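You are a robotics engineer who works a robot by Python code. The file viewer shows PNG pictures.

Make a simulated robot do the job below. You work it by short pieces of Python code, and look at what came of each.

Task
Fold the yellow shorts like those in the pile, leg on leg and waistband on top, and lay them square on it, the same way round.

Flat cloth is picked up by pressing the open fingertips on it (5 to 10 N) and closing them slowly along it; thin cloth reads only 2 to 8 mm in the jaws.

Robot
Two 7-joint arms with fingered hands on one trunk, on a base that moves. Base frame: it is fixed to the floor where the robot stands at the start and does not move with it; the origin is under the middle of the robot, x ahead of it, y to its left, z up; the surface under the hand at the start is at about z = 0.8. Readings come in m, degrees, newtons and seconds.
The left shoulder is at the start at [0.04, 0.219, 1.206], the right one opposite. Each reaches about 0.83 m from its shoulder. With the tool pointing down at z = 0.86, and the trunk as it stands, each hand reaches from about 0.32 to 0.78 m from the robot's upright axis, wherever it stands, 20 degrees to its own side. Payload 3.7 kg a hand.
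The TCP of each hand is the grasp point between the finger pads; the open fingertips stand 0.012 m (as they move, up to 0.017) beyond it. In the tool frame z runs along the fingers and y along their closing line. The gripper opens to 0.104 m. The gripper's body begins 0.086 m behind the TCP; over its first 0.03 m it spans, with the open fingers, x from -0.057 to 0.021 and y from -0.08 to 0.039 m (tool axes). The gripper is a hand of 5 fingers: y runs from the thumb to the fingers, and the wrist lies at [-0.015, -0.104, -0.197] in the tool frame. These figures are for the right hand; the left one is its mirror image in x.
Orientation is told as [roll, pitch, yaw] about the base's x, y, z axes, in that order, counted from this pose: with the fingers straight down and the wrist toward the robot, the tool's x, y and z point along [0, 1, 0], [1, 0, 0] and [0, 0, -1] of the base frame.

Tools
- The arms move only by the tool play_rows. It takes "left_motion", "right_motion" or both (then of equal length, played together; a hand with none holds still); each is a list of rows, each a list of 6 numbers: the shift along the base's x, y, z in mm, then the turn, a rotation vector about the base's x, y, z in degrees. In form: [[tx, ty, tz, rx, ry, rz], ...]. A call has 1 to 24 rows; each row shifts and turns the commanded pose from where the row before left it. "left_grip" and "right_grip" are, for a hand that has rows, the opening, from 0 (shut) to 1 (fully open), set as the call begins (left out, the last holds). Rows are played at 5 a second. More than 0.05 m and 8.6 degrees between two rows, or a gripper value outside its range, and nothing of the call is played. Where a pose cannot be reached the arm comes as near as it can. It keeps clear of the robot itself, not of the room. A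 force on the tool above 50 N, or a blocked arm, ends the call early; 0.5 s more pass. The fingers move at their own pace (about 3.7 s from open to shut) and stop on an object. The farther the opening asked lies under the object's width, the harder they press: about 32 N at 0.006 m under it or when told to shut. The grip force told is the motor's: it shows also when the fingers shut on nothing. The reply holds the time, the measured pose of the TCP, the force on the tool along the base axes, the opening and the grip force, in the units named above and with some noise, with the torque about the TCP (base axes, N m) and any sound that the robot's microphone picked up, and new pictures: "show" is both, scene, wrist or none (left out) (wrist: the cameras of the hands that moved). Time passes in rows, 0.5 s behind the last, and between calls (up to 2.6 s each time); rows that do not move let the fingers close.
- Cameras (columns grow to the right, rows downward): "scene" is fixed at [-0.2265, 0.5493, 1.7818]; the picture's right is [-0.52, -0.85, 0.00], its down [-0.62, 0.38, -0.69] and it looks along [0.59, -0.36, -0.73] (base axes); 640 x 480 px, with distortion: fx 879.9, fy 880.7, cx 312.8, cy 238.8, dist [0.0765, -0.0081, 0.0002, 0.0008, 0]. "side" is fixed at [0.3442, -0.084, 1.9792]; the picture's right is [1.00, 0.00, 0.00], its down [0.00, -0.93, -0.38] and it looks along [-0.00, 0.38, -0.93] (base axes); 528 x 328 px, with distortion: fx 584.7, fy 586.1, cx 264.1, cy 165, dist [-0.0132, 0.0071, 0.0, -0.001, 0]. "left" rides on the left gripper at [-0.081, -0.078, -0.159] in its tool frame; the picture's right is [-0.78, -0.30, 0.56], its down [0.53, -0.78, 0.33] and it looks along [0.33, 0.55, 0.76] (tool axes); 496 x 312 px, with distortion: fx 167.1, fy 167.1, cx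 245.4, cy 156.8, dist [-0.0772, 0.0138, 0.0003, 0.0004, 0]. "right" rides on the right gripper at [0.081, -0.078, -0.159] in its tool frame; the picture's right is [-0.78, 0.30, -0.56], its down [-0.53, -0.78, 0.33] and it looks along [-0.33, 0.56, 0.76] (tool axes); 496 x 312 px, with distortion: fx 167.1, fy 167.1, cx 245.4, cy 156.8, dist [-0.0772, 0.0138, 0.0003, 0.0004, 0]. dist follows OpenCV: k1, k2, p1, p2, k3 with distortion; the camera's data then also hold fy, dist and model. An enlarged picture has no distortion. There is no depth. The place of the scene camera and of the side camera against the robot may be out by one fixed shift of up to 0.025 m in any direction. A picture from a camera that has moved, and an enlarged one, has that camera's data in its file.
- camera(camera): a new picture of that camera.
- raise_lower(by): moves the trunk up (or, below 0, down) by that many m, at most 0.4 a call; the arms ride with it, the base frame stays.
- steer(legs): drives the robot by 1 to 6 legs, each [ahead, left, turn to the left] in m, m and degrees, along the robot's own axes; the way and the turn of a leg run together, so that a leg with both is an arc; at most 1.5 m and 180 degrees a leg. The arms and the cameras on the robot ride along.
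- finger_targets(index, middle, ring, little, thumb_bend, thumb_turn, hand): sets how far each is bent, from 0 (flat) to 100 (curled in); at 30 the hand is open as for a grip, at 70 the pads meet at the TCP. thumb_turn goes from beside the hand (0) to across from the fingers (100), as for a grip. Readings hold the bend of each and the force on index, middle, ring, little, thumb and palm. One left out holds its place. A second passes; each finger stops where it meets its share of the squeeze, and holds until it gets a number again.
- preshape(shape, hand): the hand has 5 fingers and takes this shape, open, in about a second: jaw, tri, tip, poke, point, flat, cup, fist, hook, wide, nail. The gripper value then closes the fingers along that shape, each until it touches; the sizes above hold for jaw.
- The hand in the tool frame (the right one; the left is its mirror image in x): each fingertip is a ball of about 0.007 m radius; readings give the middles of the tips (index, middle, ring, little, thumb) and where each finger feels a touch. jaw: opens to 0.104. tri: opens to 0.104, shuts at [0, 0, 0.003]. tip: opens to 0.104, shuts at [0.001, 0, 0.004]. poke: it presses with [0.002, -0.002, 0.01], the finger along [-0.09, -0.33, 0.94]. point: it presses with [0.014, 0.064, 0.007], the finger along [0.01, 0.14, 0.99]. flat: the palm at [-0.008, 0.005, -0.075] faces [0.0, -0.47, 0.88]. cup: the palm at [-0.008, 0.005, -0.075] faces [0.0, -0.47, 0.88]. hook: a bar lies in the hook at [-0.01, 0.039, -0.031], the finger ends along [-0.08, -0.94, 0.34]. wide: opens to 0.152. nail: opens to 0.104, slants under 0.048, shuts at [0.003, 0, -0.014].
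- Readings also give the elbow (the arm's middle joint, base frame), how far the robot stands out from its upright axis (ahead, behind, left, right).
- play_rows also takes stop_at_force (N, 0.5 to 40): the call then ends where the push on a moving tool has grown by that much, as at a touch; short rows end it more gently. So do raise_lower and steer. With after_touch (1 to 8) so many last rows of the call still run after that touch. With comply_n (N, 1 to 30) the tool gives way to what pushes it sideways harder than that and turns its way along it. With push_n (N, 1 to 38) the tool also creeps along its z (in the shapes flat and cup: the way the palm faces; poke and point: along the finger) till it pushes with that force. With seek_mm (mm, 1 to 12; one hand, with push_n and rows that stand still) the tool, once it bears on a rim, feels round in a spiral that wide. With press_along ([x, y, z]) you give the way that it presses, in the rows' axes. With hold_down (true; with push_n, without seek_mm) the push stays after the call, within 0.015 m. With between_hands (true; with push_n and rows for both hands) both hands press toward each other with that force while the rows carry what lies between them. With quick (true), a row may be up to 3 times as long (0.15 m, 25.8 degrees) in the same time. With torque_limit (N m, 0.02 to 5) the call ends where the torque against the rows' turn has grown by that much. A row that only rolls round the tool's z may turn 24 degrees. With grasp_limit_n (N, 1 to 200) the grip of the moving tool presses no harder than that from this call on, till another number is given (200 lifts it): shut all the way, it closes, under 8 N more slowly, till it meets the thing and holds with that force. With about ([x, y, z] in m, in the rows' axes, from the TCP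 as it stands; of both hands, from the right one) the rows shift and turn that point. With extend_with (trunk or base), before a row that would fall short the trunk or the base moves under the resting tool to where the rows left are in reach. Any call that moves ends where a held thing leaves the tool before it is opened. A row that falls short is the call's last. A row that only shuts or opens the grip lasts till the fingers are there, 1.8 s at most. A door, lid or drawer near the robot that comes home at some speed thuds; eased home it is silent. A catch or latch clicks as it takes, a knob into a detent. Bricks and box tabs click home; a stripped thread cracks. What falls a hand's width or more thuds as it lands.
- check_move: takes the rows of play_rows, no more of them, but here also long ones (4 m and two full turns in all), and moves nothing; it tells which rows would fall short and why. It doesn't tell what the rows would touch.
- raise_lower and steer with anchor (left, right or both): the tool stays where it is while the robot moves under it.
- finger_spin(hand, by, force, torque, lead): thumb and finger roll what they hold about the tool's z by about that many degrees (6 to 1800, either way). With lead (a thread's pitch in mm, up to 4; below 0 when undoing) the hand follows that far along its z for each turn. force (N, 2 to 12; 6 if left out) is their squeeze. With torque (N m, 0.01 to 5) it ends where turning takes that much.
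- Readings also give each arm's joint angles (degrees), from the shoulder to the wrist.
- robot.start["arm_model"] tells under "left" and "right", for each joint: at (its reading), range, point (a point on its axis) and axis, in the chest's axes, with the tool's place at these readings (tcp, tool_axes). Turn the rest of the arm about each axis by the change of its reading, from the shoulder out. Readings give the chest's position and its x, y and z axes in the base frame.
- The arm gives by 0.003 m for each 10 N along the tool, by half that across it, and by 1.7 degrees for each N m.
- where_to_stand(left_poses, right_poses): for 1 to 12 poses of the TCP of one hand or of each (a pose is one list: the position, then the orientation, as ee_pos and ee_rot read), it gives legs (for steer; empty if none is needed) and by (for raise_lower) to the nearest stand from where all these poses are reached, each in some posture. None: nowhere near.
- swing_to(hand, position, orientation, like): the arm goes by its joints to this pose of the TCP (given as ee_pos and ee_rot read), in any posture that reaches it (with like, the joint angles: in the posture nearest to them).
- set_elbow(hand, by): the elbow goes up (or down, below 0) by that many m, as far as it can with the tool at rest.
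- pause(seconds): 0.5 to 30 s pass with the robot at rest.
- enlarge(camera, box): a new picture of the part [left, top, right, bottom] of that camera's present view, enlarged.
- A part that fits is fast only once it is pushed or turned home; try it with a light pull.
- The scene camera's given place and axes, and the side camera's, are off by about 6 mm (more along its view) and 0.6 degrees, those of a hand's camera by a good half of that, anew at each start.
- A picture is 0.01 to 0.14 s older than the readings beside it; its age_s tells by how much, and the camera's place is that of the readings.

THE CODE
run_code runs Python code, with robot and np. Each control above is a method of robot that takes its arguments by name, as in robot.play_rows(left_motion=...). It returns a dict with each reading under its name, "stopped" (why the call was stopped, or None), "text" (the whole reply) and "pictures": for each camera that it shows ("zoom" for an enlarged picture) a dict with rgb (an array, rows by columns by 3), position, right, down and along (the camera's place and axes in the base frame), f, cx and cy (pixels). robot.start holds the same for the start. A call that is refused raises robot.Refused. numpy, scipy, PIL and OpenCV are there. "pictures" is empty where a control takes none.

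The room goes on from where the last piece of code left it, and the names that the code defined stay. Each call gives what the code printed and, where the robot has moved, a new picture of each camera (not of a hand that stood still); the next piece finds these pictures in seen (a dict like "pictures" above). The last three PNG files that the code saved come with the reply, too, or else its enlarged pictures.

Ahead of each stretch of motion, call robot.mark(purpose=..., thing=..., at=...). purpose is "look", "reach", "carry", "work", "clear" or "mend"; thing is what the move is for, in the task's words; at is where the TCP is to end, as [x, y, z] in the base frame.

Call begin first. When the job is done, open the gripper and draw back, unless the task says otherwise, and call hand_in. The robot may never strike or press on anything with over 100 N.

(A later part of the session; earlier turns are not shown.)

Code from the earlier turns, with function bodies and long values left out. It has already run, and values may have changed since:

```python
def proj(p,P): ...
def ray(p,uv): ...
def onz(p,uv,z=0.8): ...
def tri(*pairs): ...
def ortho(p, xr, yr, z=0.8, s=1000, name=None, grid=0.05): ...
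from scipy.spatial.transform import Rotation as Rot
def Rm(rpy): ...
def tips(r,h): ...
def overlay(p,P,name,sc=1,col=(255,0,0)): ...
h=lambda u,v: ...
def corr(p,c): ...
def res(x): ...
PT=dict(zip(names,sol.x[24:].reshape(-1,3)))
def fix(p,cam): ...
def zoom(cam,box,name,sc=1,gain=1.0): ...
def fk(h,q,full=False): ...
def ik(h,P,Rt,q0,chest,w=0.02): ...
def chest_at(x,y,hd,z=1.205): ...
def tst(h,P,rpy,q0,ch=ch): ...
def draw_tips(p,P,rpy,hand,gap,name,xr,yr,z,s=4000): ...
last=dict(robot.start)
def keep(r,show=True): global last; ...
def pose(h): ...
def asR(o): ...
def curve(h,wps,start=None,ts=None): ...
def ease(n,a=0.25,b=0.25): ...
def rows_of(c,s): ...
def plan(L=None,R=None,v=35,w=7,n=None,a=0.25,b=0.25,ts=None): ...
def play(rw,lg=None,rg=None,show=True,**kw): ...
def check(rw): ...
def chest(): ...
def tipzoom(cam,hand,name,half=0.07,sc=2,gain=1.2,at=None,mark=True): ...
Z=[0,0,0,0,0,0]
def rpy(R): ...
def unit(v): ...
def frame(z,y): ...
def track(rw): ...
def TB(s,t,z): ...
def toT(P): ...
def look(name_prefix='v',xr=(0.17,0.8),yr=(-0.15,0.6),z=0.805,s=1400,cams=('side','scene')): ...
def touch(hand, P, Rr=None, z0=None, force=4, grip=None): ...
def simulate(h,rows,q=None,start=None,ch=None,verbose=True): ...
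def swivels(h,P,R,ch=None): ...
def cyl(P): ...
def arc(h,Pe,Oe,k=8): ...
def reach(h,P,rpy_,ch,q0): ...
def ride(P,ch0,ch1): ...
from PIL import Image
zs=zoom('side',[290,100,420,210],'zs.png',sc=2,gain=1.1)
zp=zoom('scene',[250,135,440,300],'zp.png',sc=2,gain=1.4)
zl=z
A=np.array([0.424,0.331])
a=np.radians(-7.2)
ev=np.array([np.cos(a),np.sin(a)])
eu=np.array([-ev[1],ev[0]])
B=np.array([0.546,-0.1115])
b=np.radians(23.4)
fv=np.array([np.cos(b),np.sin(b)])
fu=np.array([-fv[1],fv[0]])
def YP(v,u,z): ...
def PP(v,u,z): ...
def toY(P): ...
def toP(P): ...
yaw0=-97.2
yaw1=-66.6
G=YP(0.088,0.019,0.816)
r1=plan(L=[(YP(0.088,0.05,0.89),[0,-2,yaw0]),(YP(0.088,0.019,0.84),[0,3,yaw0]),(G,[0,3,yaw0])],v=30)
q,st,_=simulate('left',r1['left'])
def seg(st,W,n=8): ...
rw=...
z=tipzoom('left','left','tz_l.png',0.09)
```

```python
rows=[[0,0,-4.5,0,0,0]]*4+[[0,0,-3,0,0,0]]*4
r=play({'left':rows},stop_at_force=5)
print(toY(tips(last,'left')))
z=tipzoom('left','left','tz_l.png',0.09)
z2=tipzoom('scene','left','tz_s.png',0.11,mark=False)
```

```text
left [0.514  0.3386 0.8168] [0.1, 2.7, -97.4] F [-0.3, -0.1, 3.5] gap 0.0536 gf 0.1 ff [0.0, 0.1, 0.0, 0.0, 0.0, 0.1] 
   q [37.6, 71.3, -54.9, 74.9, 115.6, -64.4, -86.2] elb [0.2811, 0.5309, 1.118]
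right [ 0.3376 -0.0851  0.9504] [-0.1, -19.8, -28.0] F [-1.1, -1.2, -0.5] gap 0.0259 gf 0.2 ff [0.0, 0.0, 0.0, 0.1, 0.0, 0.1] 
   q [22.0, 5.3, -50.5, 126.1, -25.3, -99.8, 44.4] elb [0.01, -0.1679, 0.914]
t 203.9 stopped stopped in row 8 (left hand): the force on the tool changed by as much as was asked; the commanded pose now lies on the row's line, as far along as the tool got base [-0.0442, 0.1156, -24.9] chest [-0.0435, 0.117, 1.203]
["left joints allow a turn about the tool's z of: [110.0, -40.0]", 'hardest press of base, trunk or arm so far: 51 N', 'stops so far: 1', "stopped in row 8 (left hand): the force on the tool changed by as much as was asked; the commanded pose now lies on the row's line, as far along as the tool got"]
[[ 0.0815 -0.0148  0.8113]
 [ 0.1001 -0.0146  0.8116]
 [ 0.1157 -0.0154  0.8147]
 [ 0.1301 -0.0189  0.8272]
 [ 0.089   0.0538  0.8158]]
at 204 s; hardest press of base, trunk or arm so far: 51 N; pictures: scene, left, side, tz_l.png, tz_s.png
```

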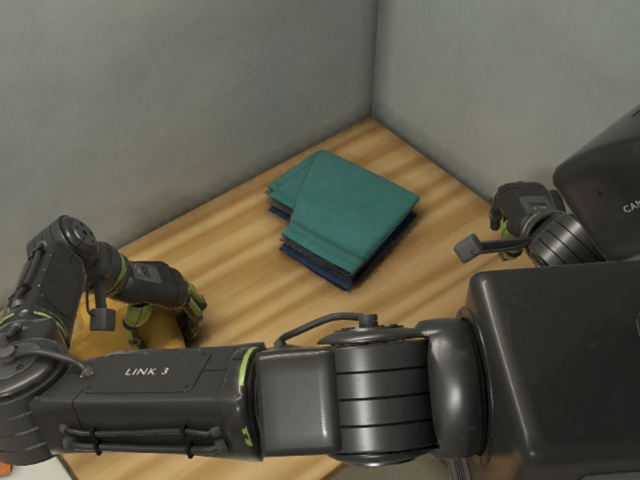

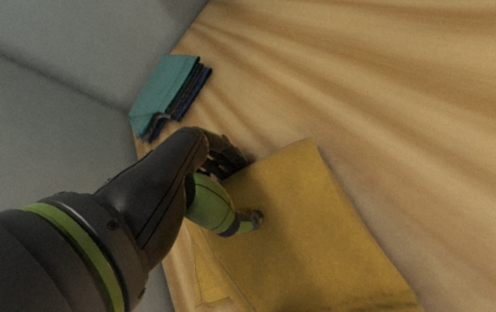

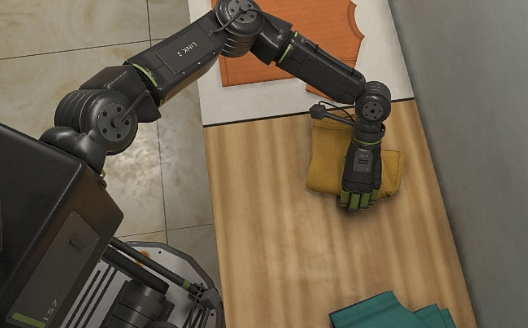

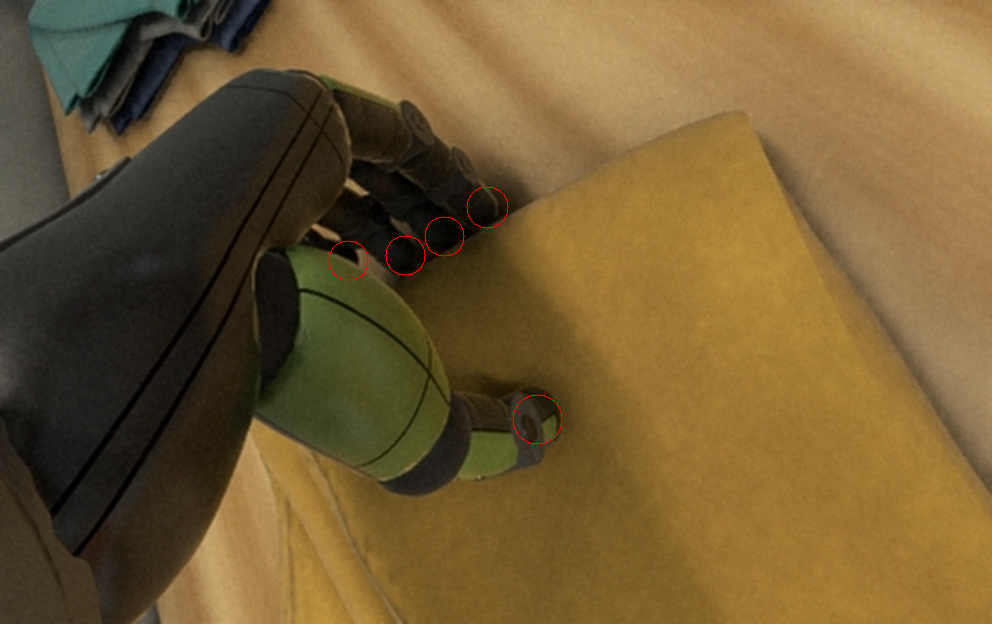

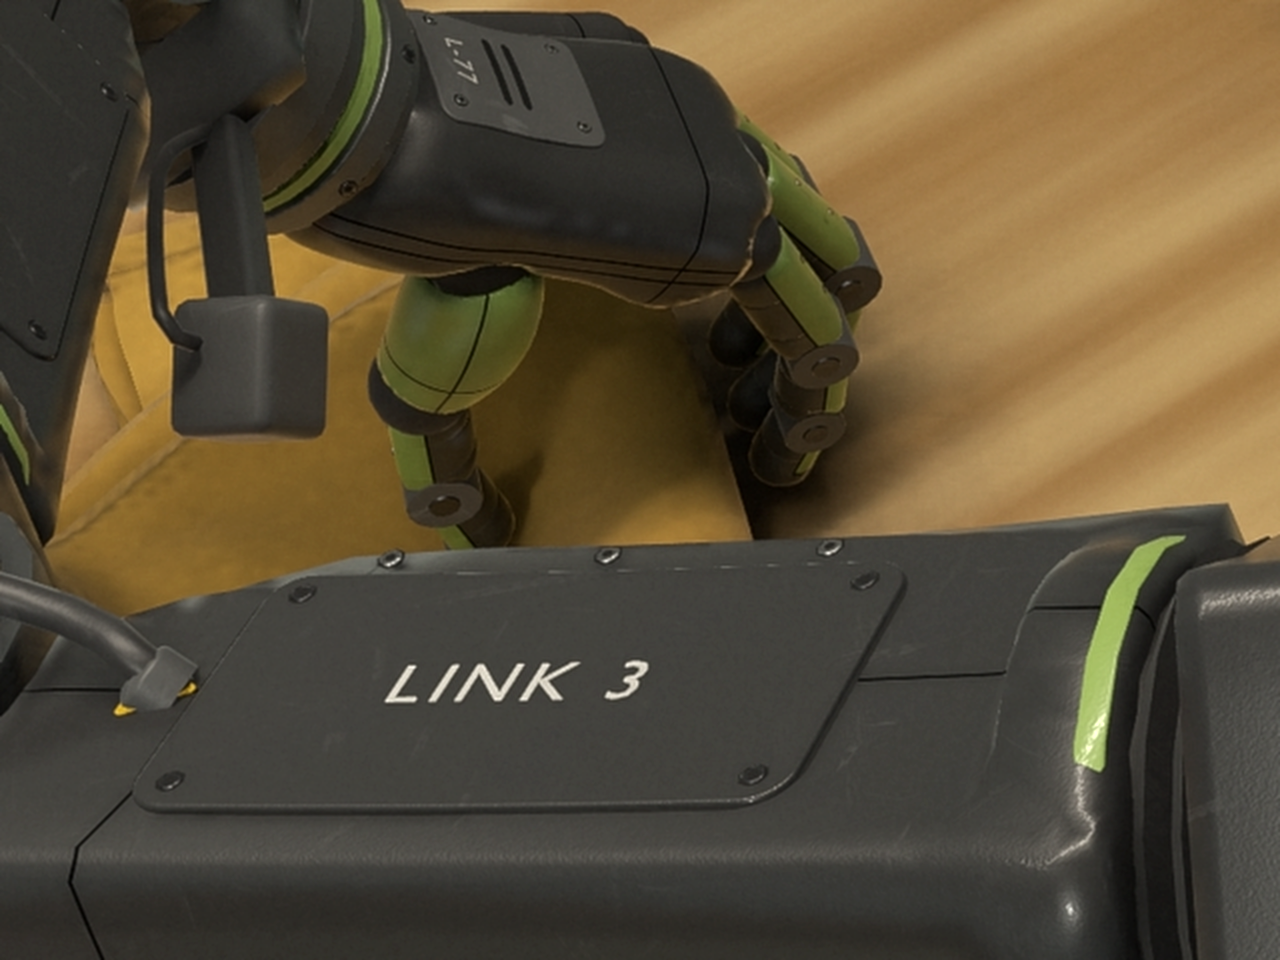

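```python
print(last['left_ft_torque'])
P,R=pose('left')
w=np.degrees(Rot.from_matrix(Rm([0,5.2,yaw0])@R.T).as_rotvec())
robot.mark(purpose='reach',thing='pinch at the cross fold of the yellow shorts',at=YP(0.088,0.045,0.815).round(3).tolist())
rows=[np.r_[0,0,-0.7,w/2]]*2+[Z]*2
r=play({'left':rows},push_n=7,show=False); print(r['left_ee_pos'],r['left_ft_force'],r['left_ft_torque'],r['left_finger forces']); print(toY(tips(last,'left')))
rows=[np.r_[eu*2.6,0,0,0,0]]*10+[Z]*4
r=play({'left':rows},lg=0,push_n=7)
print(r['left_fingertips']); print(toY(tips(last,'left')))
z=tipzoom('left','left','tz_l.png',0.09,mark=False)
z2=tipzoom('side','left','tz_s.png',0.13,mark=False)
z3=tipzoom('scene','left','tz_c.png',0.11,mark=False)
```

```text
[0.14, -0.03, 0.01]
[0.5144, 0.3392, 0.8142] [-1.2, -0.7, 5.7] [0.15, -0.05, 0.04] [1.0, 0.1, 0.1, 0.0, 0.0, 0.1]
[[ 0.0827 -0.0134  0.8065]
 [ 0.1005 -0.0136  0.8073]
 [ 0.1161 -0.0146  0.8103]
 [ 0.1305 -0.0186  0.8226]
 [ 0.0892  0.0545  0.815 ]]
left [0.5186 0.3655 0.8175] [0.0, 5.5, -97.4] F [0.7, -0.3, 8.4] gap 0.0 gf 31.5 ff [0.0, 0.1, 0.1, 0.0, 0.0, 0.1] 
   q [37.9, 72.2, -54.7, 72.7, 114.0, -66.4, -87.4] elb [0.2799, 0.5329, 1.1219]
right [ 0.3373 -0.0853  0.9504] [-0.1, -19.8, -28.0] F [-0.7, -1.1, -0.7] gap 0.0259 gf 0.0 ff [0.1, 0.0, 0.0, 0.0, 0.0, 0.0] 
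   q [22.0, 5.3, -50.5, 126.1, -25.3, -99.8, 44.4] elb [0.01, -0.1679, 0.914]
t 208.2 stopped None base [-0.0441, 0.1156, -24.9] chest [-0.044, 0.1168, 1.2031]
["left joints allow a turn about the tool's z of: [110.0, -40.0]", 'hardest press of base, trunk or arm so far: 51 N', 'stops so far: 1']
[[-0.0064, 0.0071, 0.0053], [0.0074, 0.0042, 0.0053], [0.0292, 0.0002, 0.001], [0.0432, 0.0014, -0.0129], [-0.0022, -0.014, 0.0036]]
[[0.0831 0.0395 0.8115]
 [0.0969 0.0424 0.8118]
 [0.1187 0.0459 0.8165]
 [0.1327 0.0433 0.8302]
 [0.0874 0.0604 0.8153]]
at 208 s; hardest press of base, trunk or arm so far: 51 N; pictures: scene, left, side, tz_l.png, tz_s.png, tz_c.png
```

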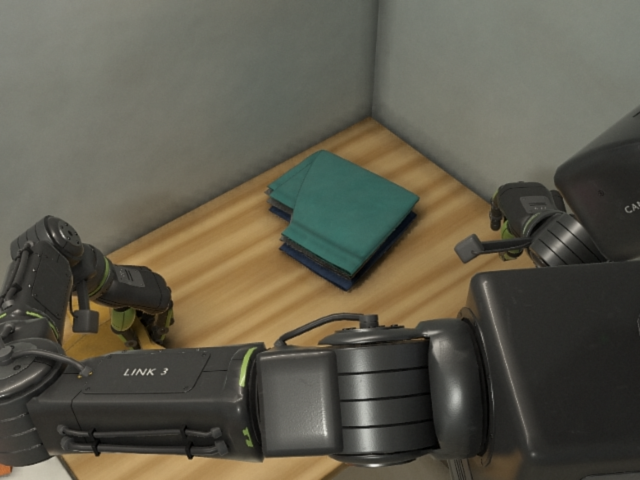

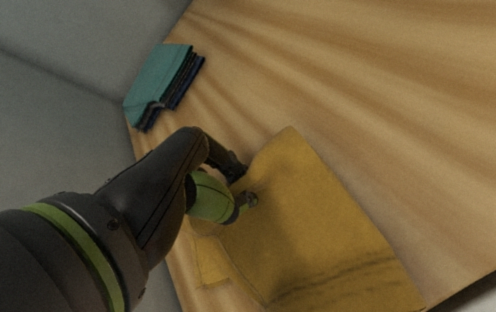

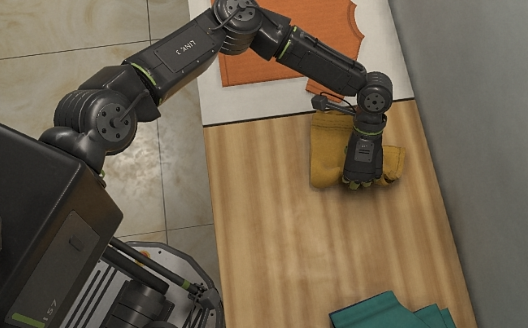

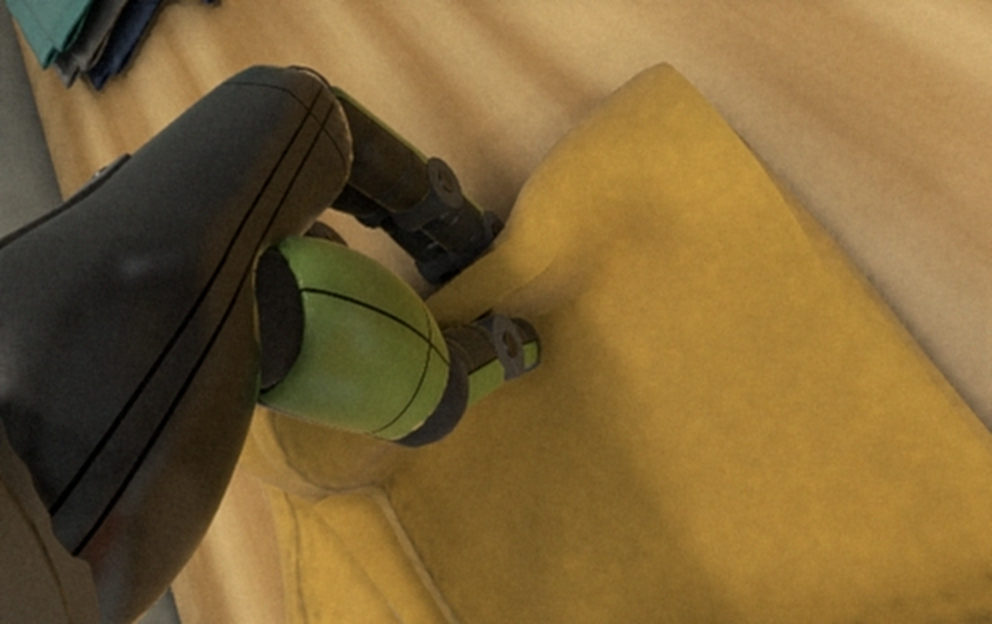

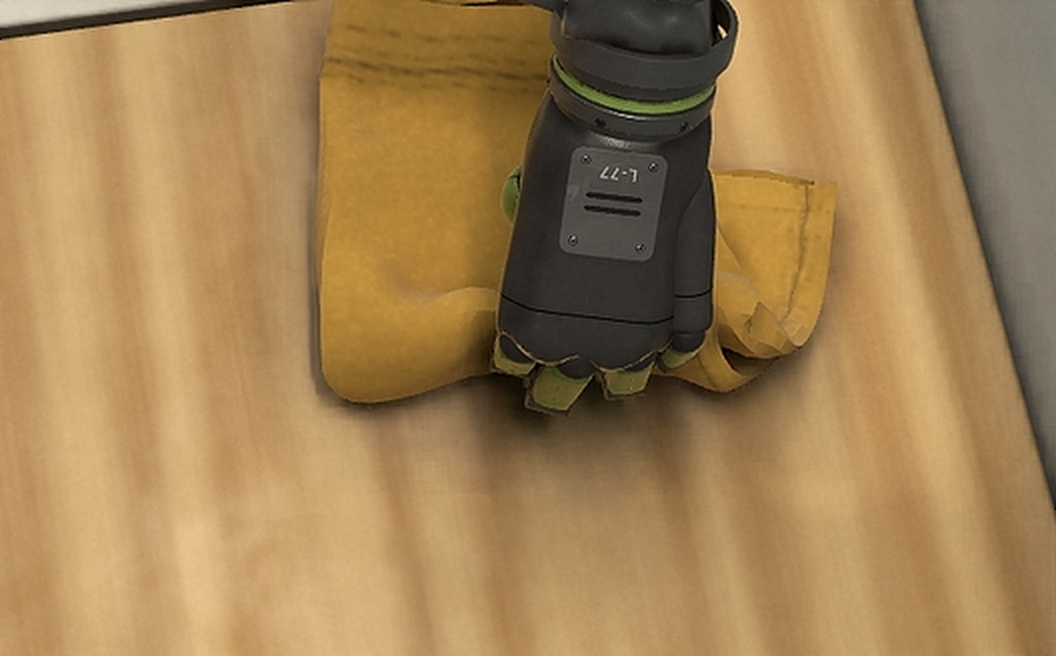

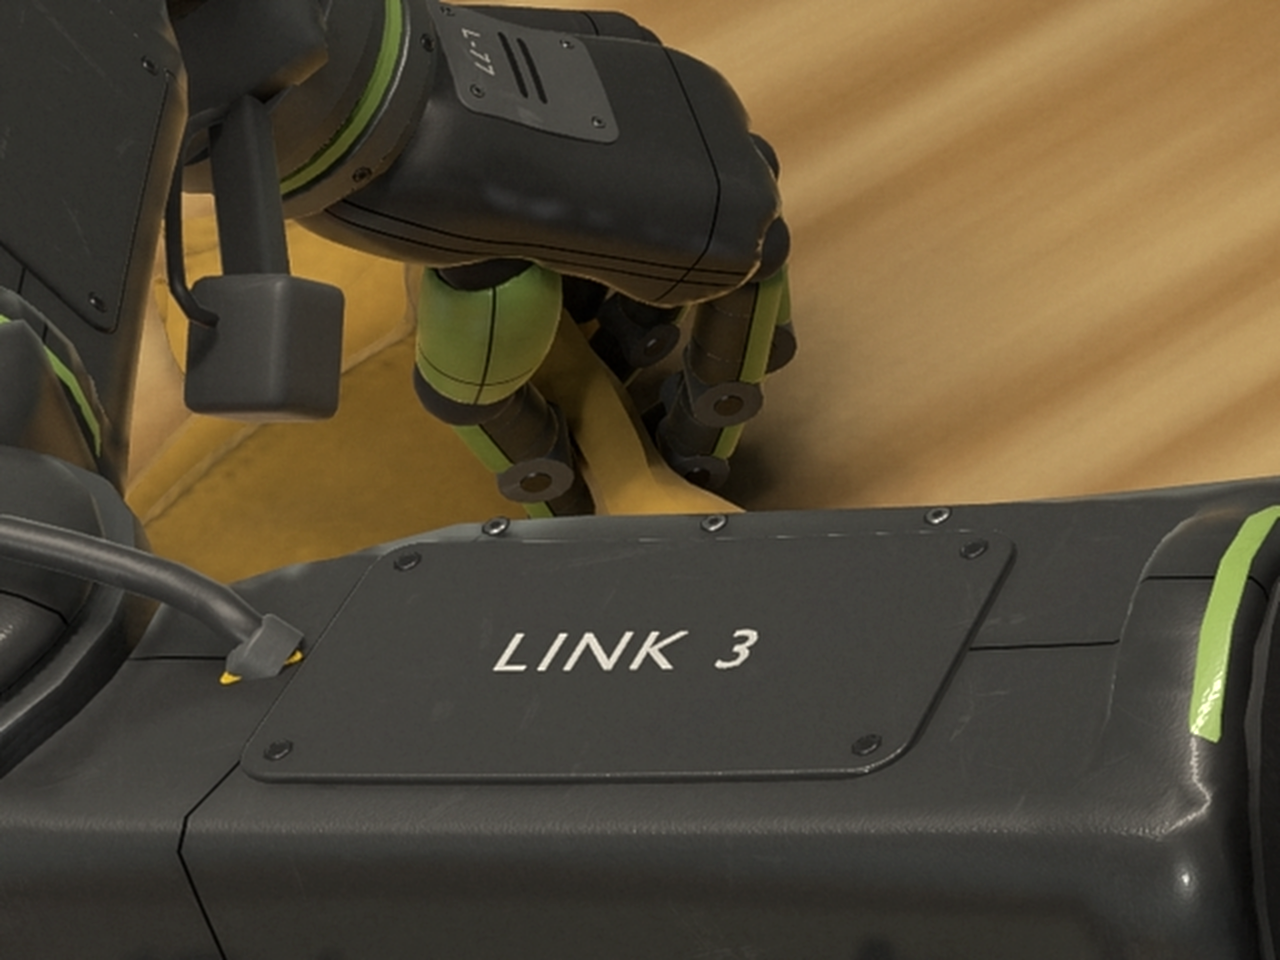

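```python
G_closed=pose('left')
rw=plan(L=[(YP(0.088,0.047,0.85),[0,5,yaw0]),(YP(0.088,0.04,0.895),[0,5,yaw0+1])],v=12,a=0.4,b=0.25)
robot.mark(purpose='carry',thing='folded yellow shorts to the pile',at=PP(0.089,0.05,0.858).round(3).tolist())
r=play(rw)
print(r['left_fingertips'])
z=tipzoom('left','left','tz_l.png',0.12,mark=False)
z2=tipzoom('side','left','tz_s.png',0.14,mark=False)
z3=tipzoom('scene','left','tz_c.png',0.14,mark=False)
```

```text
left [0.515  0.3599 0.8918] [0.0, 4.8, -96.0] F [-0.3, 0.6, -0.6] gap 0.0 gf 32.0 ff [0.1, 0.0, 0.0, 0.1, 0.0, 0.0] 
   q [41.3, 78.5, -50.9, 81.7, 114.6, -71.1, -78.7] elb [0.2691, 0.55, 1.1531]
right [ 0.3377 -0.0853  0.9503] [-0.1, -19.8, -28.0] F [-1.0, -1.0, -0.5] gap 0.0259 gf 0.1 ff [0.0, 0.0, 0.0, 0.1, 0.0, 0.1] 
   q [22.0, 5.4, -50.5, 126.2, -25.2, -99.8, 44.4] elb [0.01, -0.1679, 0.914]
t 210.4 stopped None base [-0.0442, 0.1156, -24.9] chest [-0.043, 0.1174, 1.203]
["left joints allow a turn about the tool's z of: [110.0, -50.0]", 'hardest press of base, trunk or arm so far: 51 N', 'stops so far: 1']
[[-0.007, 0.0054, 0.005], [0.0101, 0.0032, 0.0048], [0.0276, -0.0012, 0.0007], [0.0432, 0.0014, -0.0129], [-0.0013, -0.0149, 0.003]]
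at 211 s; hardest press of base, trunk or arm so far: 51 N; pictures: scene, left, side, tz_l.png, tz_s.png, tz_c.png
```

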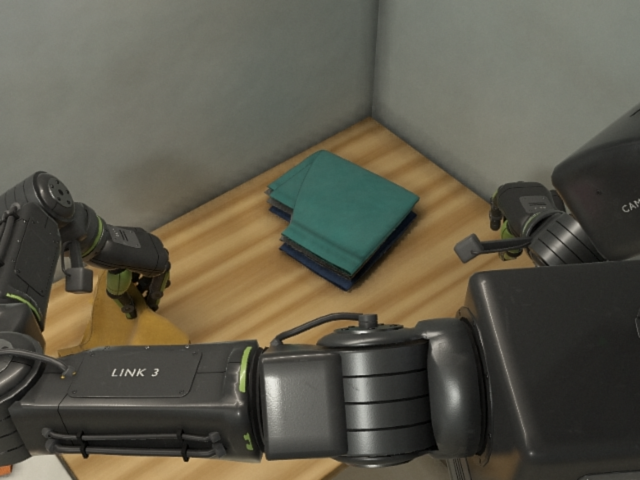

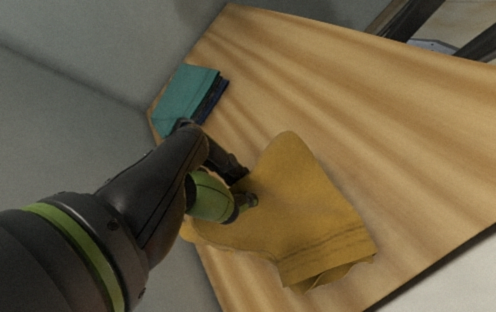

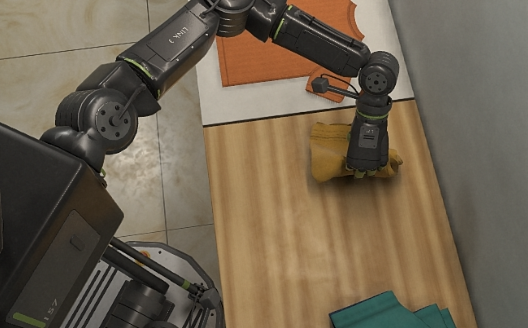

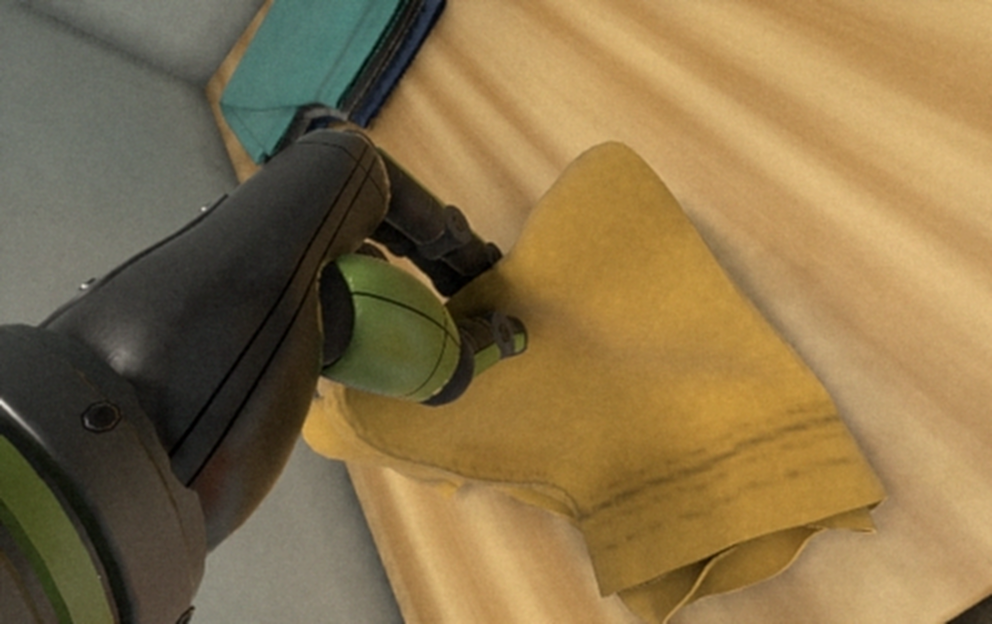

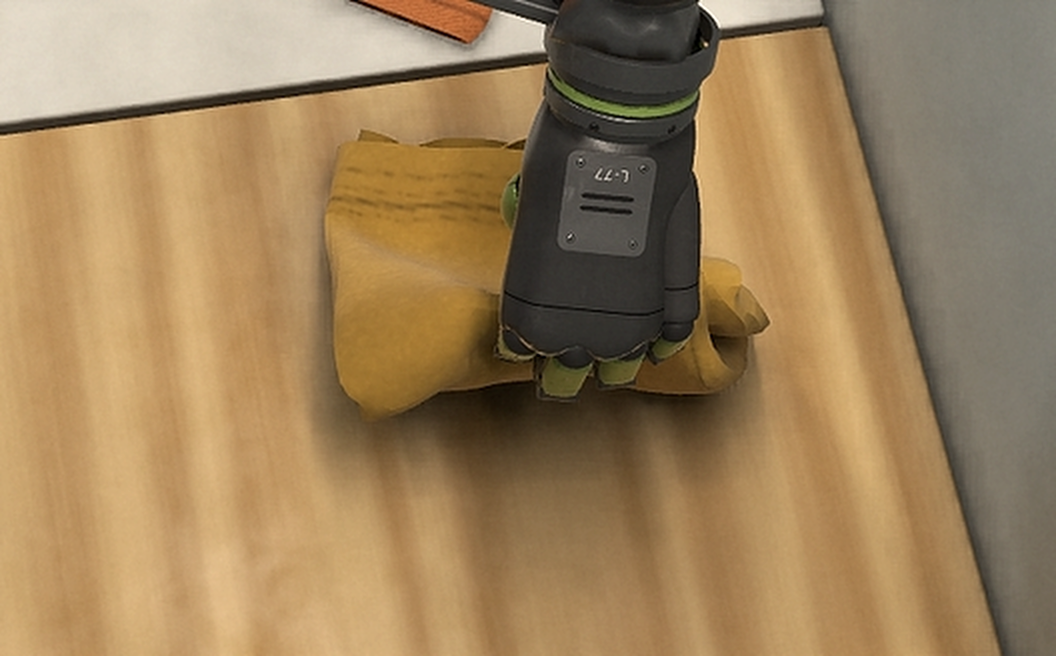

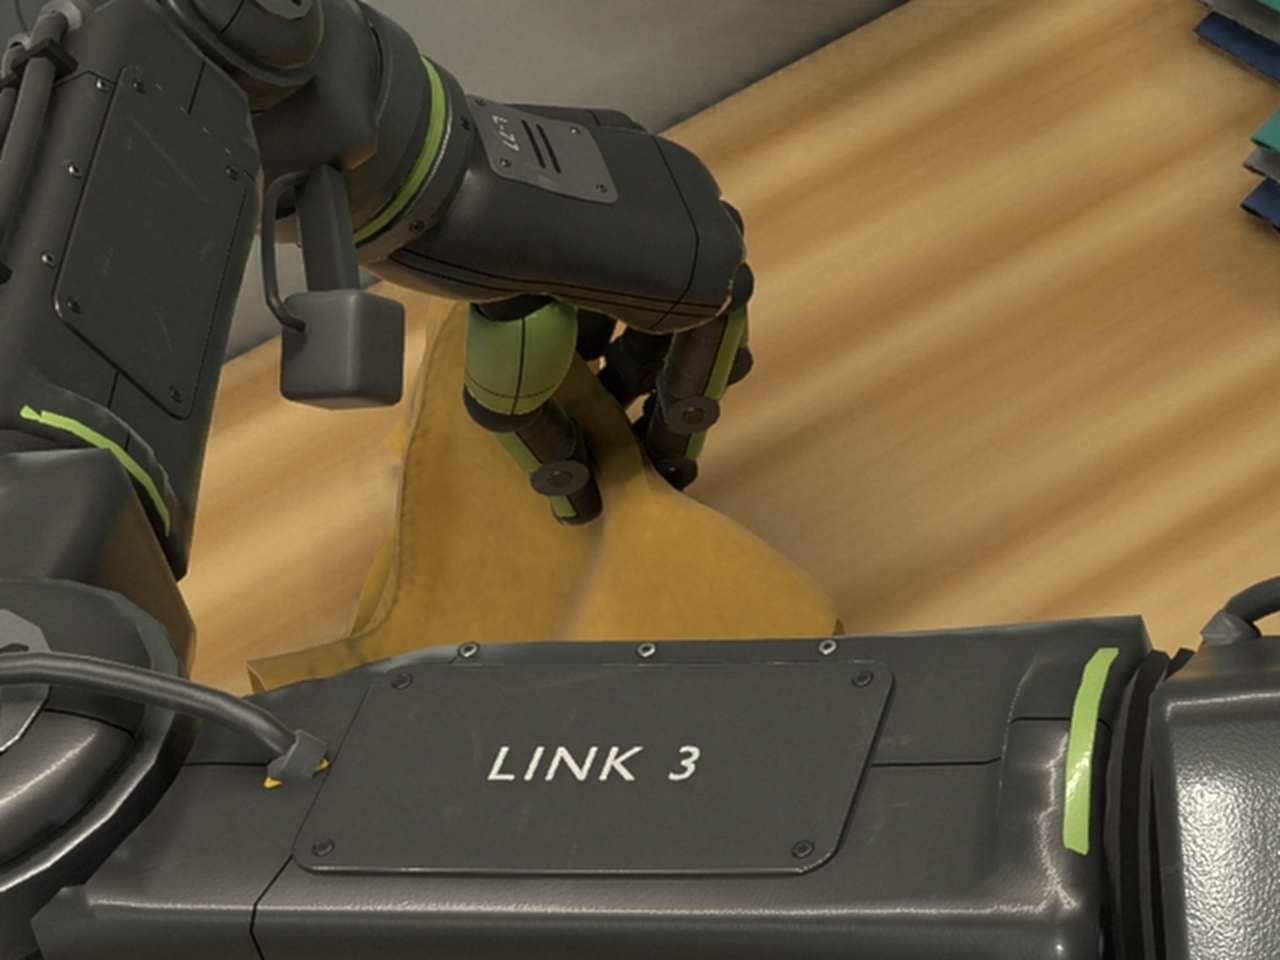

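```python
rw=plan(L=[(YP(0.086,0.0,0.945),[0,5,-92]),(np.array([0.513,0.235,0.963]),[0,6,-77]),(PP(0.089,0.245,0.962),[0,8,yaw1])],v=20,w=4,a=0.3,b=0.35)
check(rw); simulate('left',rw['left'])
r=play(rw)
print(r['left_fingertips'])
z=tipzoom('left','left','tz_l.png',0.14,mark=False)
P,R=pose('left')
z2=tipzoom('side','left','tz_s.png',0.14,mark=False,at=P-[0,0,0.06])
z3=tipzoom('scene','left','tz_c.png',0.16,mark=False,at=P-[0,0.02,0.07])
```

```text
17 rows: every row is in reach
left fingertips at the last pose, as now bent (base frame): [[0.526, 0.141, 0.956], [0.54, 0.15, 0.956], [0.555, 0.16, 0.962], [0.571, 0.162, 0.973], [0.523, 0.162, 0.961]]
left elbow t min -0.047 z min 1.121 wrist t min -0.303 end elbow [0.344 0.458 1.121] q [ 60.  57. -55.  96.  80. -72.  -9.] maxerr 0.0
left [0.5301 0.1483 0.9622] [-0.3, 7.9, -66.4] F [-0.4, 0.3, -0.8] gap 0.0 gf 31.7 ff [0.0, 0.0, 0.0, 0.0, 0.1, 0.0] 
   q [60.9, 57.2, -55.3, 96.8, 79.8, -72.2, -8.1] elb [0.3439, 0.46, 1.123]
right [ 0.3377 -0.0853  0.9502] [-0.1, -19.8, -28.0] F [-1.0, -1.0, -0.8] gap 0.0259 gf 0.1 ff [0.0, 0.0, 0.0, 0.1, 0.0, 0.0] 
   q [22.0, 5.2, -50.6, 126.3, -25.4, -100.1, 44.3] elb [0.0111, -0.168, 0.9141]
t 214.4 stopped None base [-0.0442, 0.1156, -24.9] chest [-0.0427, 0.1163, 1.2024]
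["left joints allow a turn about the tool's z of: [140.0, -190.0]", 'hardest press of base, trunk or arm so far: 51 N', 'stops so far: 1']
[[-0.0068, 0.0055, 0.0052], [0.0104, 0.003, 0.0062], [0.0284, -0.0005, 0.0007], [0.0432, 0.0014, -0.0129], [0.0006, -0.0157, 0.0035]]
at 215 s; hardest press of base, trunk or arm so far: 51 N; pictures: scene, left, side, tz_l.png, tz_s.png, tz_c.png
```

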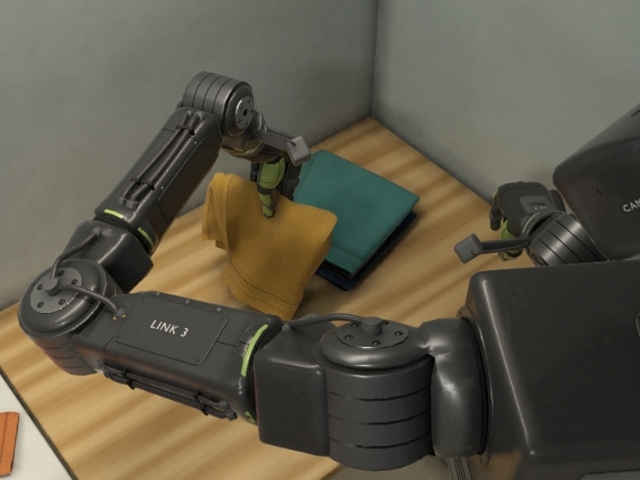

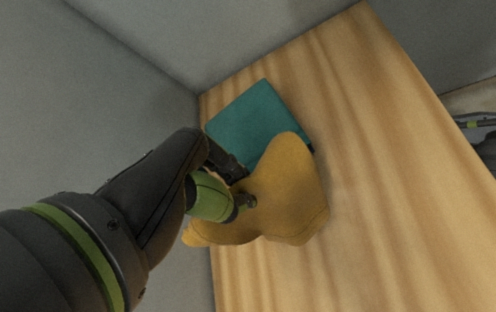

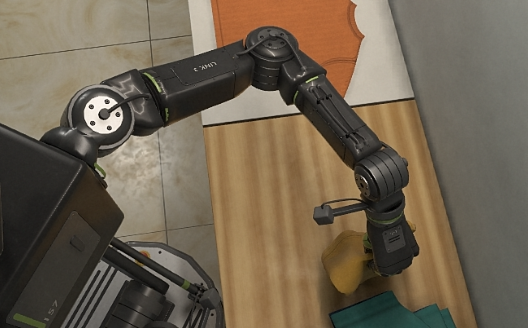

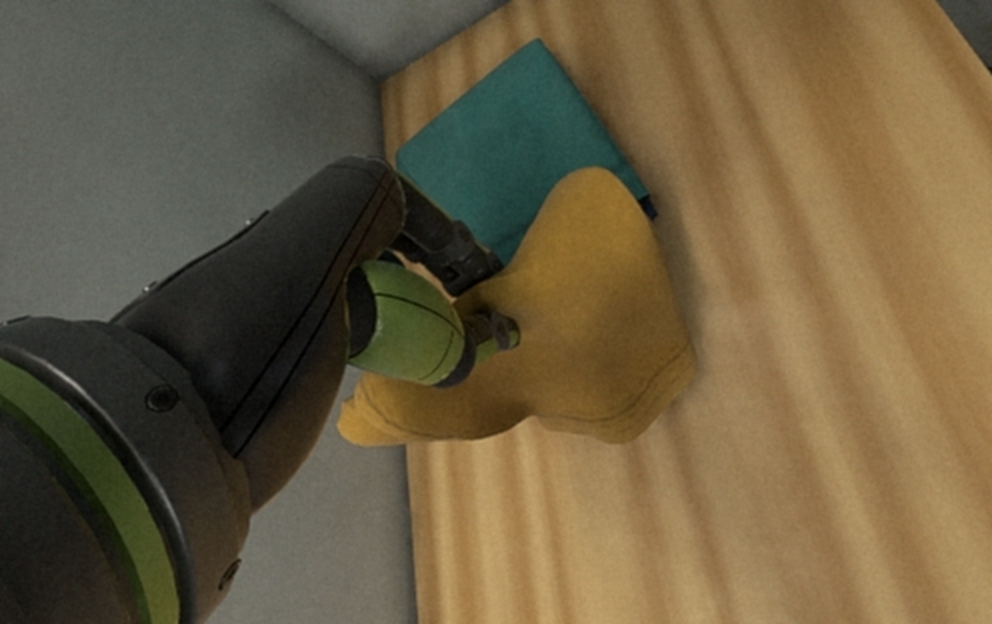

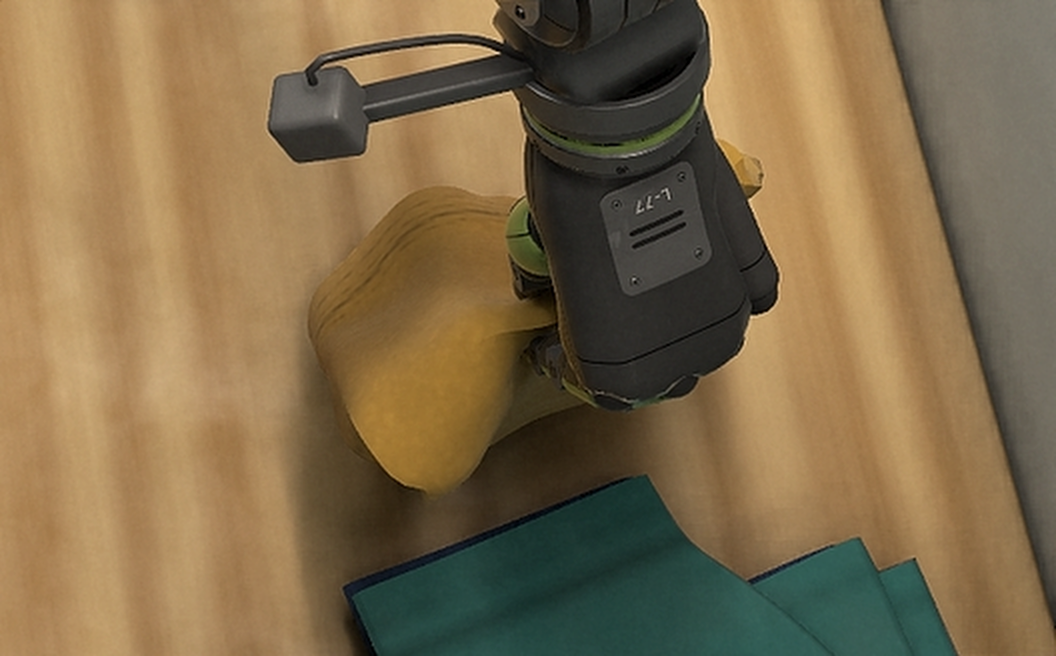

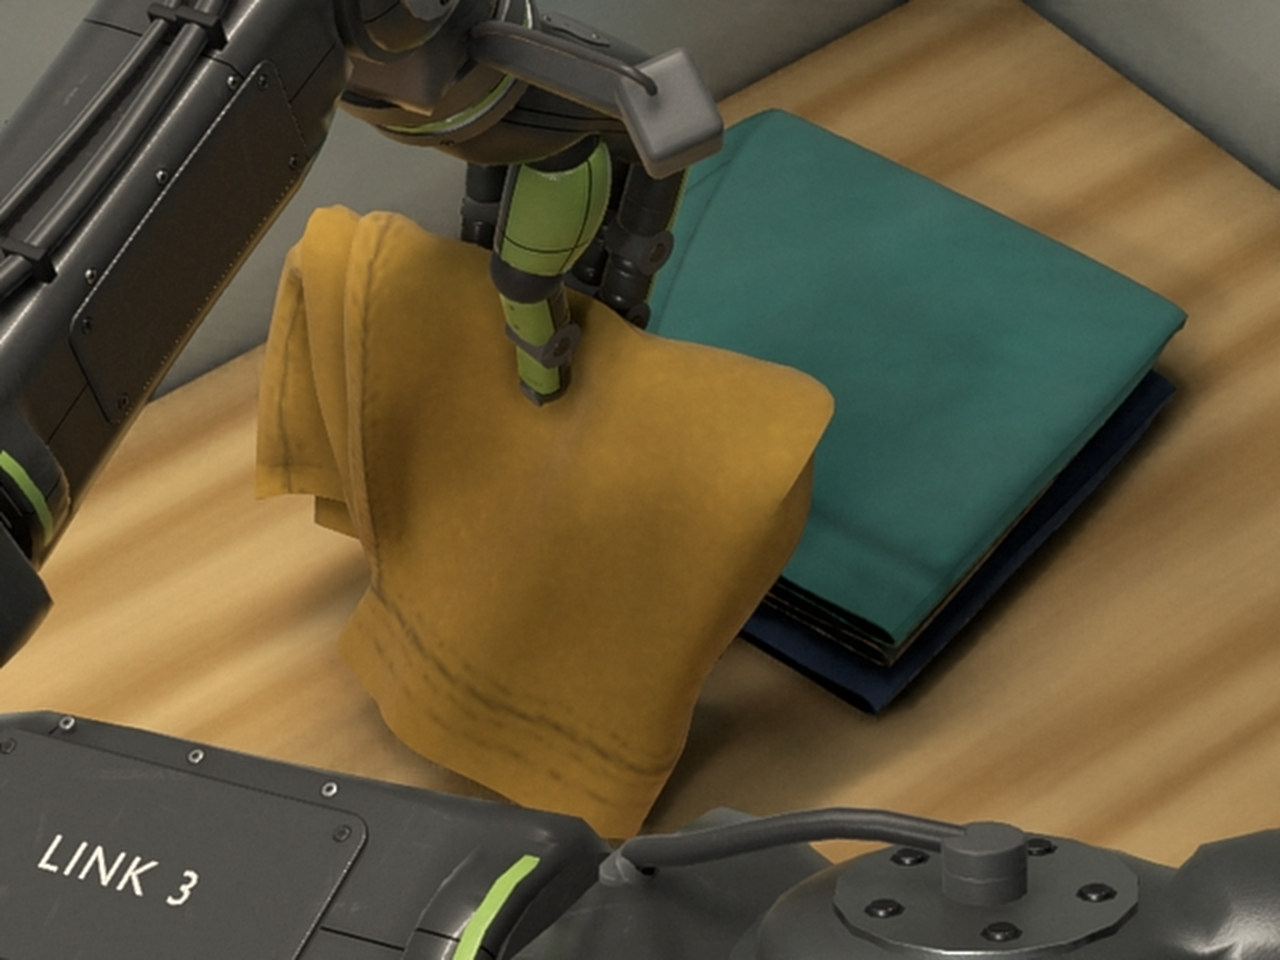

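```python
r0=robot.camera(camera='right'); Image.fromarray(np.clip(r0['pictures']['right']['rgb']*1.3,0,255).astype('u1')).resize((992,624),Image.LANCZOS).save('r.png')
zr=zoom('right',[0,0,170,150],'zr.png',sc=2,gain=1.4)
print(toP([P]))
```

```text
[[0.0886 0.2447 0.9622]]
at 215 s; hardest press of base, trunk or arm so far: 51 N; pictures: r.png, zr.png
```

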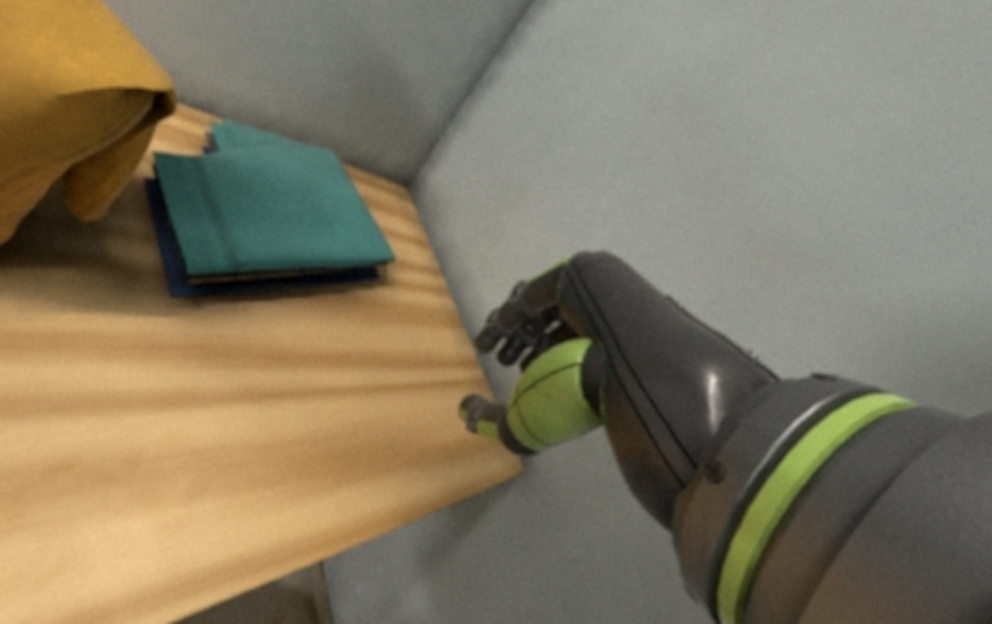

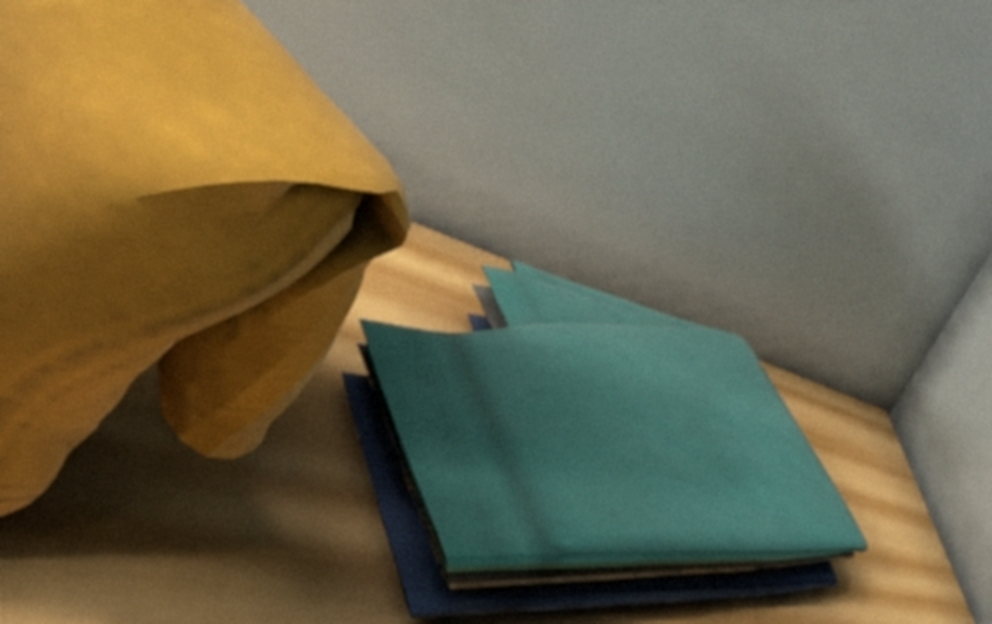

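```python
def onv(p,uv,v):
    d=ray(p,uv); n=np.r_[fv,0]; t=(v-(p['position'][:2]-B)@fv)/(d@n)
    return toP(p['position']+d*t[:,None])
for v in (0.0,0.02,0.04,0.06): print(v,onv(zr,[(220,458),(165,400),(408,225),(2,515)],v).tolist())
for v in (0.16,0.18,0.2): print(v,onv(z3,[(258,498),(316,522),(335,207)],v).tolist())
print('near fold corner',toP([tri((zr,(405,205)),(z3,(833,405)))[0]]),toP([tri((zr,(405,225)),(z2,(430,493)))[0]]))
print('far fold corner',toP([tri((z,(345,425)),(z3,(325,210)))[0]]),toP([tri((z2,(757,170)),(z3,(325,210)))[0]]))
print('waist far',toP([tri((z,(535,418)),(z3,(338,645)))[0]]))
print('waist near',toP([tri((z,(695,375)),(z3,(635,840)))[0]]))
```

```text
0.0 [[-0.0, 0.2369, 0.8803], [-0.0, 0.244, 0.898], [-0.0, 0.2061, 0.9592], [-0.0, 0.2696, 0.8573]]
0.02 [[0.02, 0.2348, 0.8607], [0.02, 0.2426, 0.8802], [0.02, 0.2009, 0.9477], [0.02, 0.2708, 0.8353]]
0.04 [[0.04, 0.2327, 0.8411], [0.04, 0.2412, 0.8625], [0.04, 0.1956, 0.9361], [0.04, 0.2721, 0.8134]]
0.06 [[0.06, 0.2305, 0.8215], [0.06, 0.2398, 0.8447], [0.06, 0.1904, 0.9246], [0.06, 0.2733, 0.7914]]
0.16 [[0.16, 0.3253, 0.9201], [0.16, 0.3005, 0.8873], [0.16, 0.2759, 1.0093]]
0.18 [[0.18, 0.306, 0.8913], [0.18, 0.2805, 0.8574], [0.18, 0.255, 0.9835]]
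0.2 [[0.2, 0.2868, 0.8625], [0.2, 0.2604, 0.8275], [0.2, 0.2341, 0.9576]]
near fold corner [[0.0189 0.2042 0.9506]] [[0.0203 0.2053 0.9486]]
far fold corner [[0.1718 0.2679 0.9934]] [[0.1767 0.2631 0.9898]]
waist far [[0.162  0.2968 0.8221]]
waist near [[0.034  0.3091 0.8219]]
at 215 s; hardest press of base, trunk or arm so far: 51 N; pictures: none, as the robot has not moved
```

```python
rw=plan(L=[(PP(0.089,0.19,0.955),[0,11,yaw1]),(PP(0.089,0.13,0.922),[0,13,yaw1]),(PP(0.089,0.085,0.886),[0,11,yaw1]),(PP(0.089,0.055,0.870),[0,8,yaw1])],v=14,w=4,a=0.2,b=0.3)
check(rw); simulate('left',rw['left'])
r=play(rw)
print(r['left_fingertips'])
z=tipzoom('left','left','tz_l.png',0.14,mark=False)
zr=zoom('right',[50,20,210,165],'zr.png',sc=2,gain=1.4)
z3=zoom('scene',[235,125,440,310],'tz_c.png',sc=2,gain=1.4)
```

```text
20 rows: every row is in reach
left fingertips at the last pose, as now bent (base frame): [[0.601, -0.032, 0.864], [0.616, -0.023, 0.863], [0.631, -0.014, 0.869], [0.647, -0.012, 0.881], [0.601, -0.011, 0.868]]
left elbow t min -0.254 z min 1.094 wrist t min -0.486 end elbow [0.379 0.254 1.094] q [ 67.  19. -62.  47.  71. -62. -22.] maxerr 0.0
left [ 0.6057 -0.0253  0.8697] [0.2, 8.2, -66.7] F [-0.5, 1.5, 0.8] gap 0.0 gf 31.9 ff [0.0, 0.0, 0.0, 0.1, 0.0, 0.0] 
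   q [66.8, 19.2, -60.8, 48.0, 69.6, -62.7, -21.0] elb [0.378, 0.256, 1.092]
right [ 0.3375 -0.0854  0.9503] [-0.1, -19.8, -28.0] F [-1.0, -1.0, -0.6] gap 0.0259 gf 0.1 ff [0.1, 0.0, 0.0, 0.0, 0.1, 0.0] 
   q [22.0, 5.2, -50.7, 126.3, -25.5, -100.2, 44.3] elb [0.0111, -0.167, 0.9141]
t 219.7 stopped None base [-0.0442, 0.1156, -24.9] chest [-0.0428, 0.1154, 1.2026]
["left joints allow a turn about the tool's z of: [20.0, -100.0]", 'hardest press of base, trunk or arm so far: 51 N', 'stops so far: 1']
[[-0.0068, 0.0055, 0.0052], [0.0104, 0.003, 0.0062], [0.0284, -0.0005, 0.0007], [0.0432, 0.0014, -0.0129], [0.0011, -0.0161, 0.0041]]
at 220 s; hardest press of base, trunk or arm so far: 51 N; pictures: scene, left, side, tz_l.png, zr.png, tz_c.png
```

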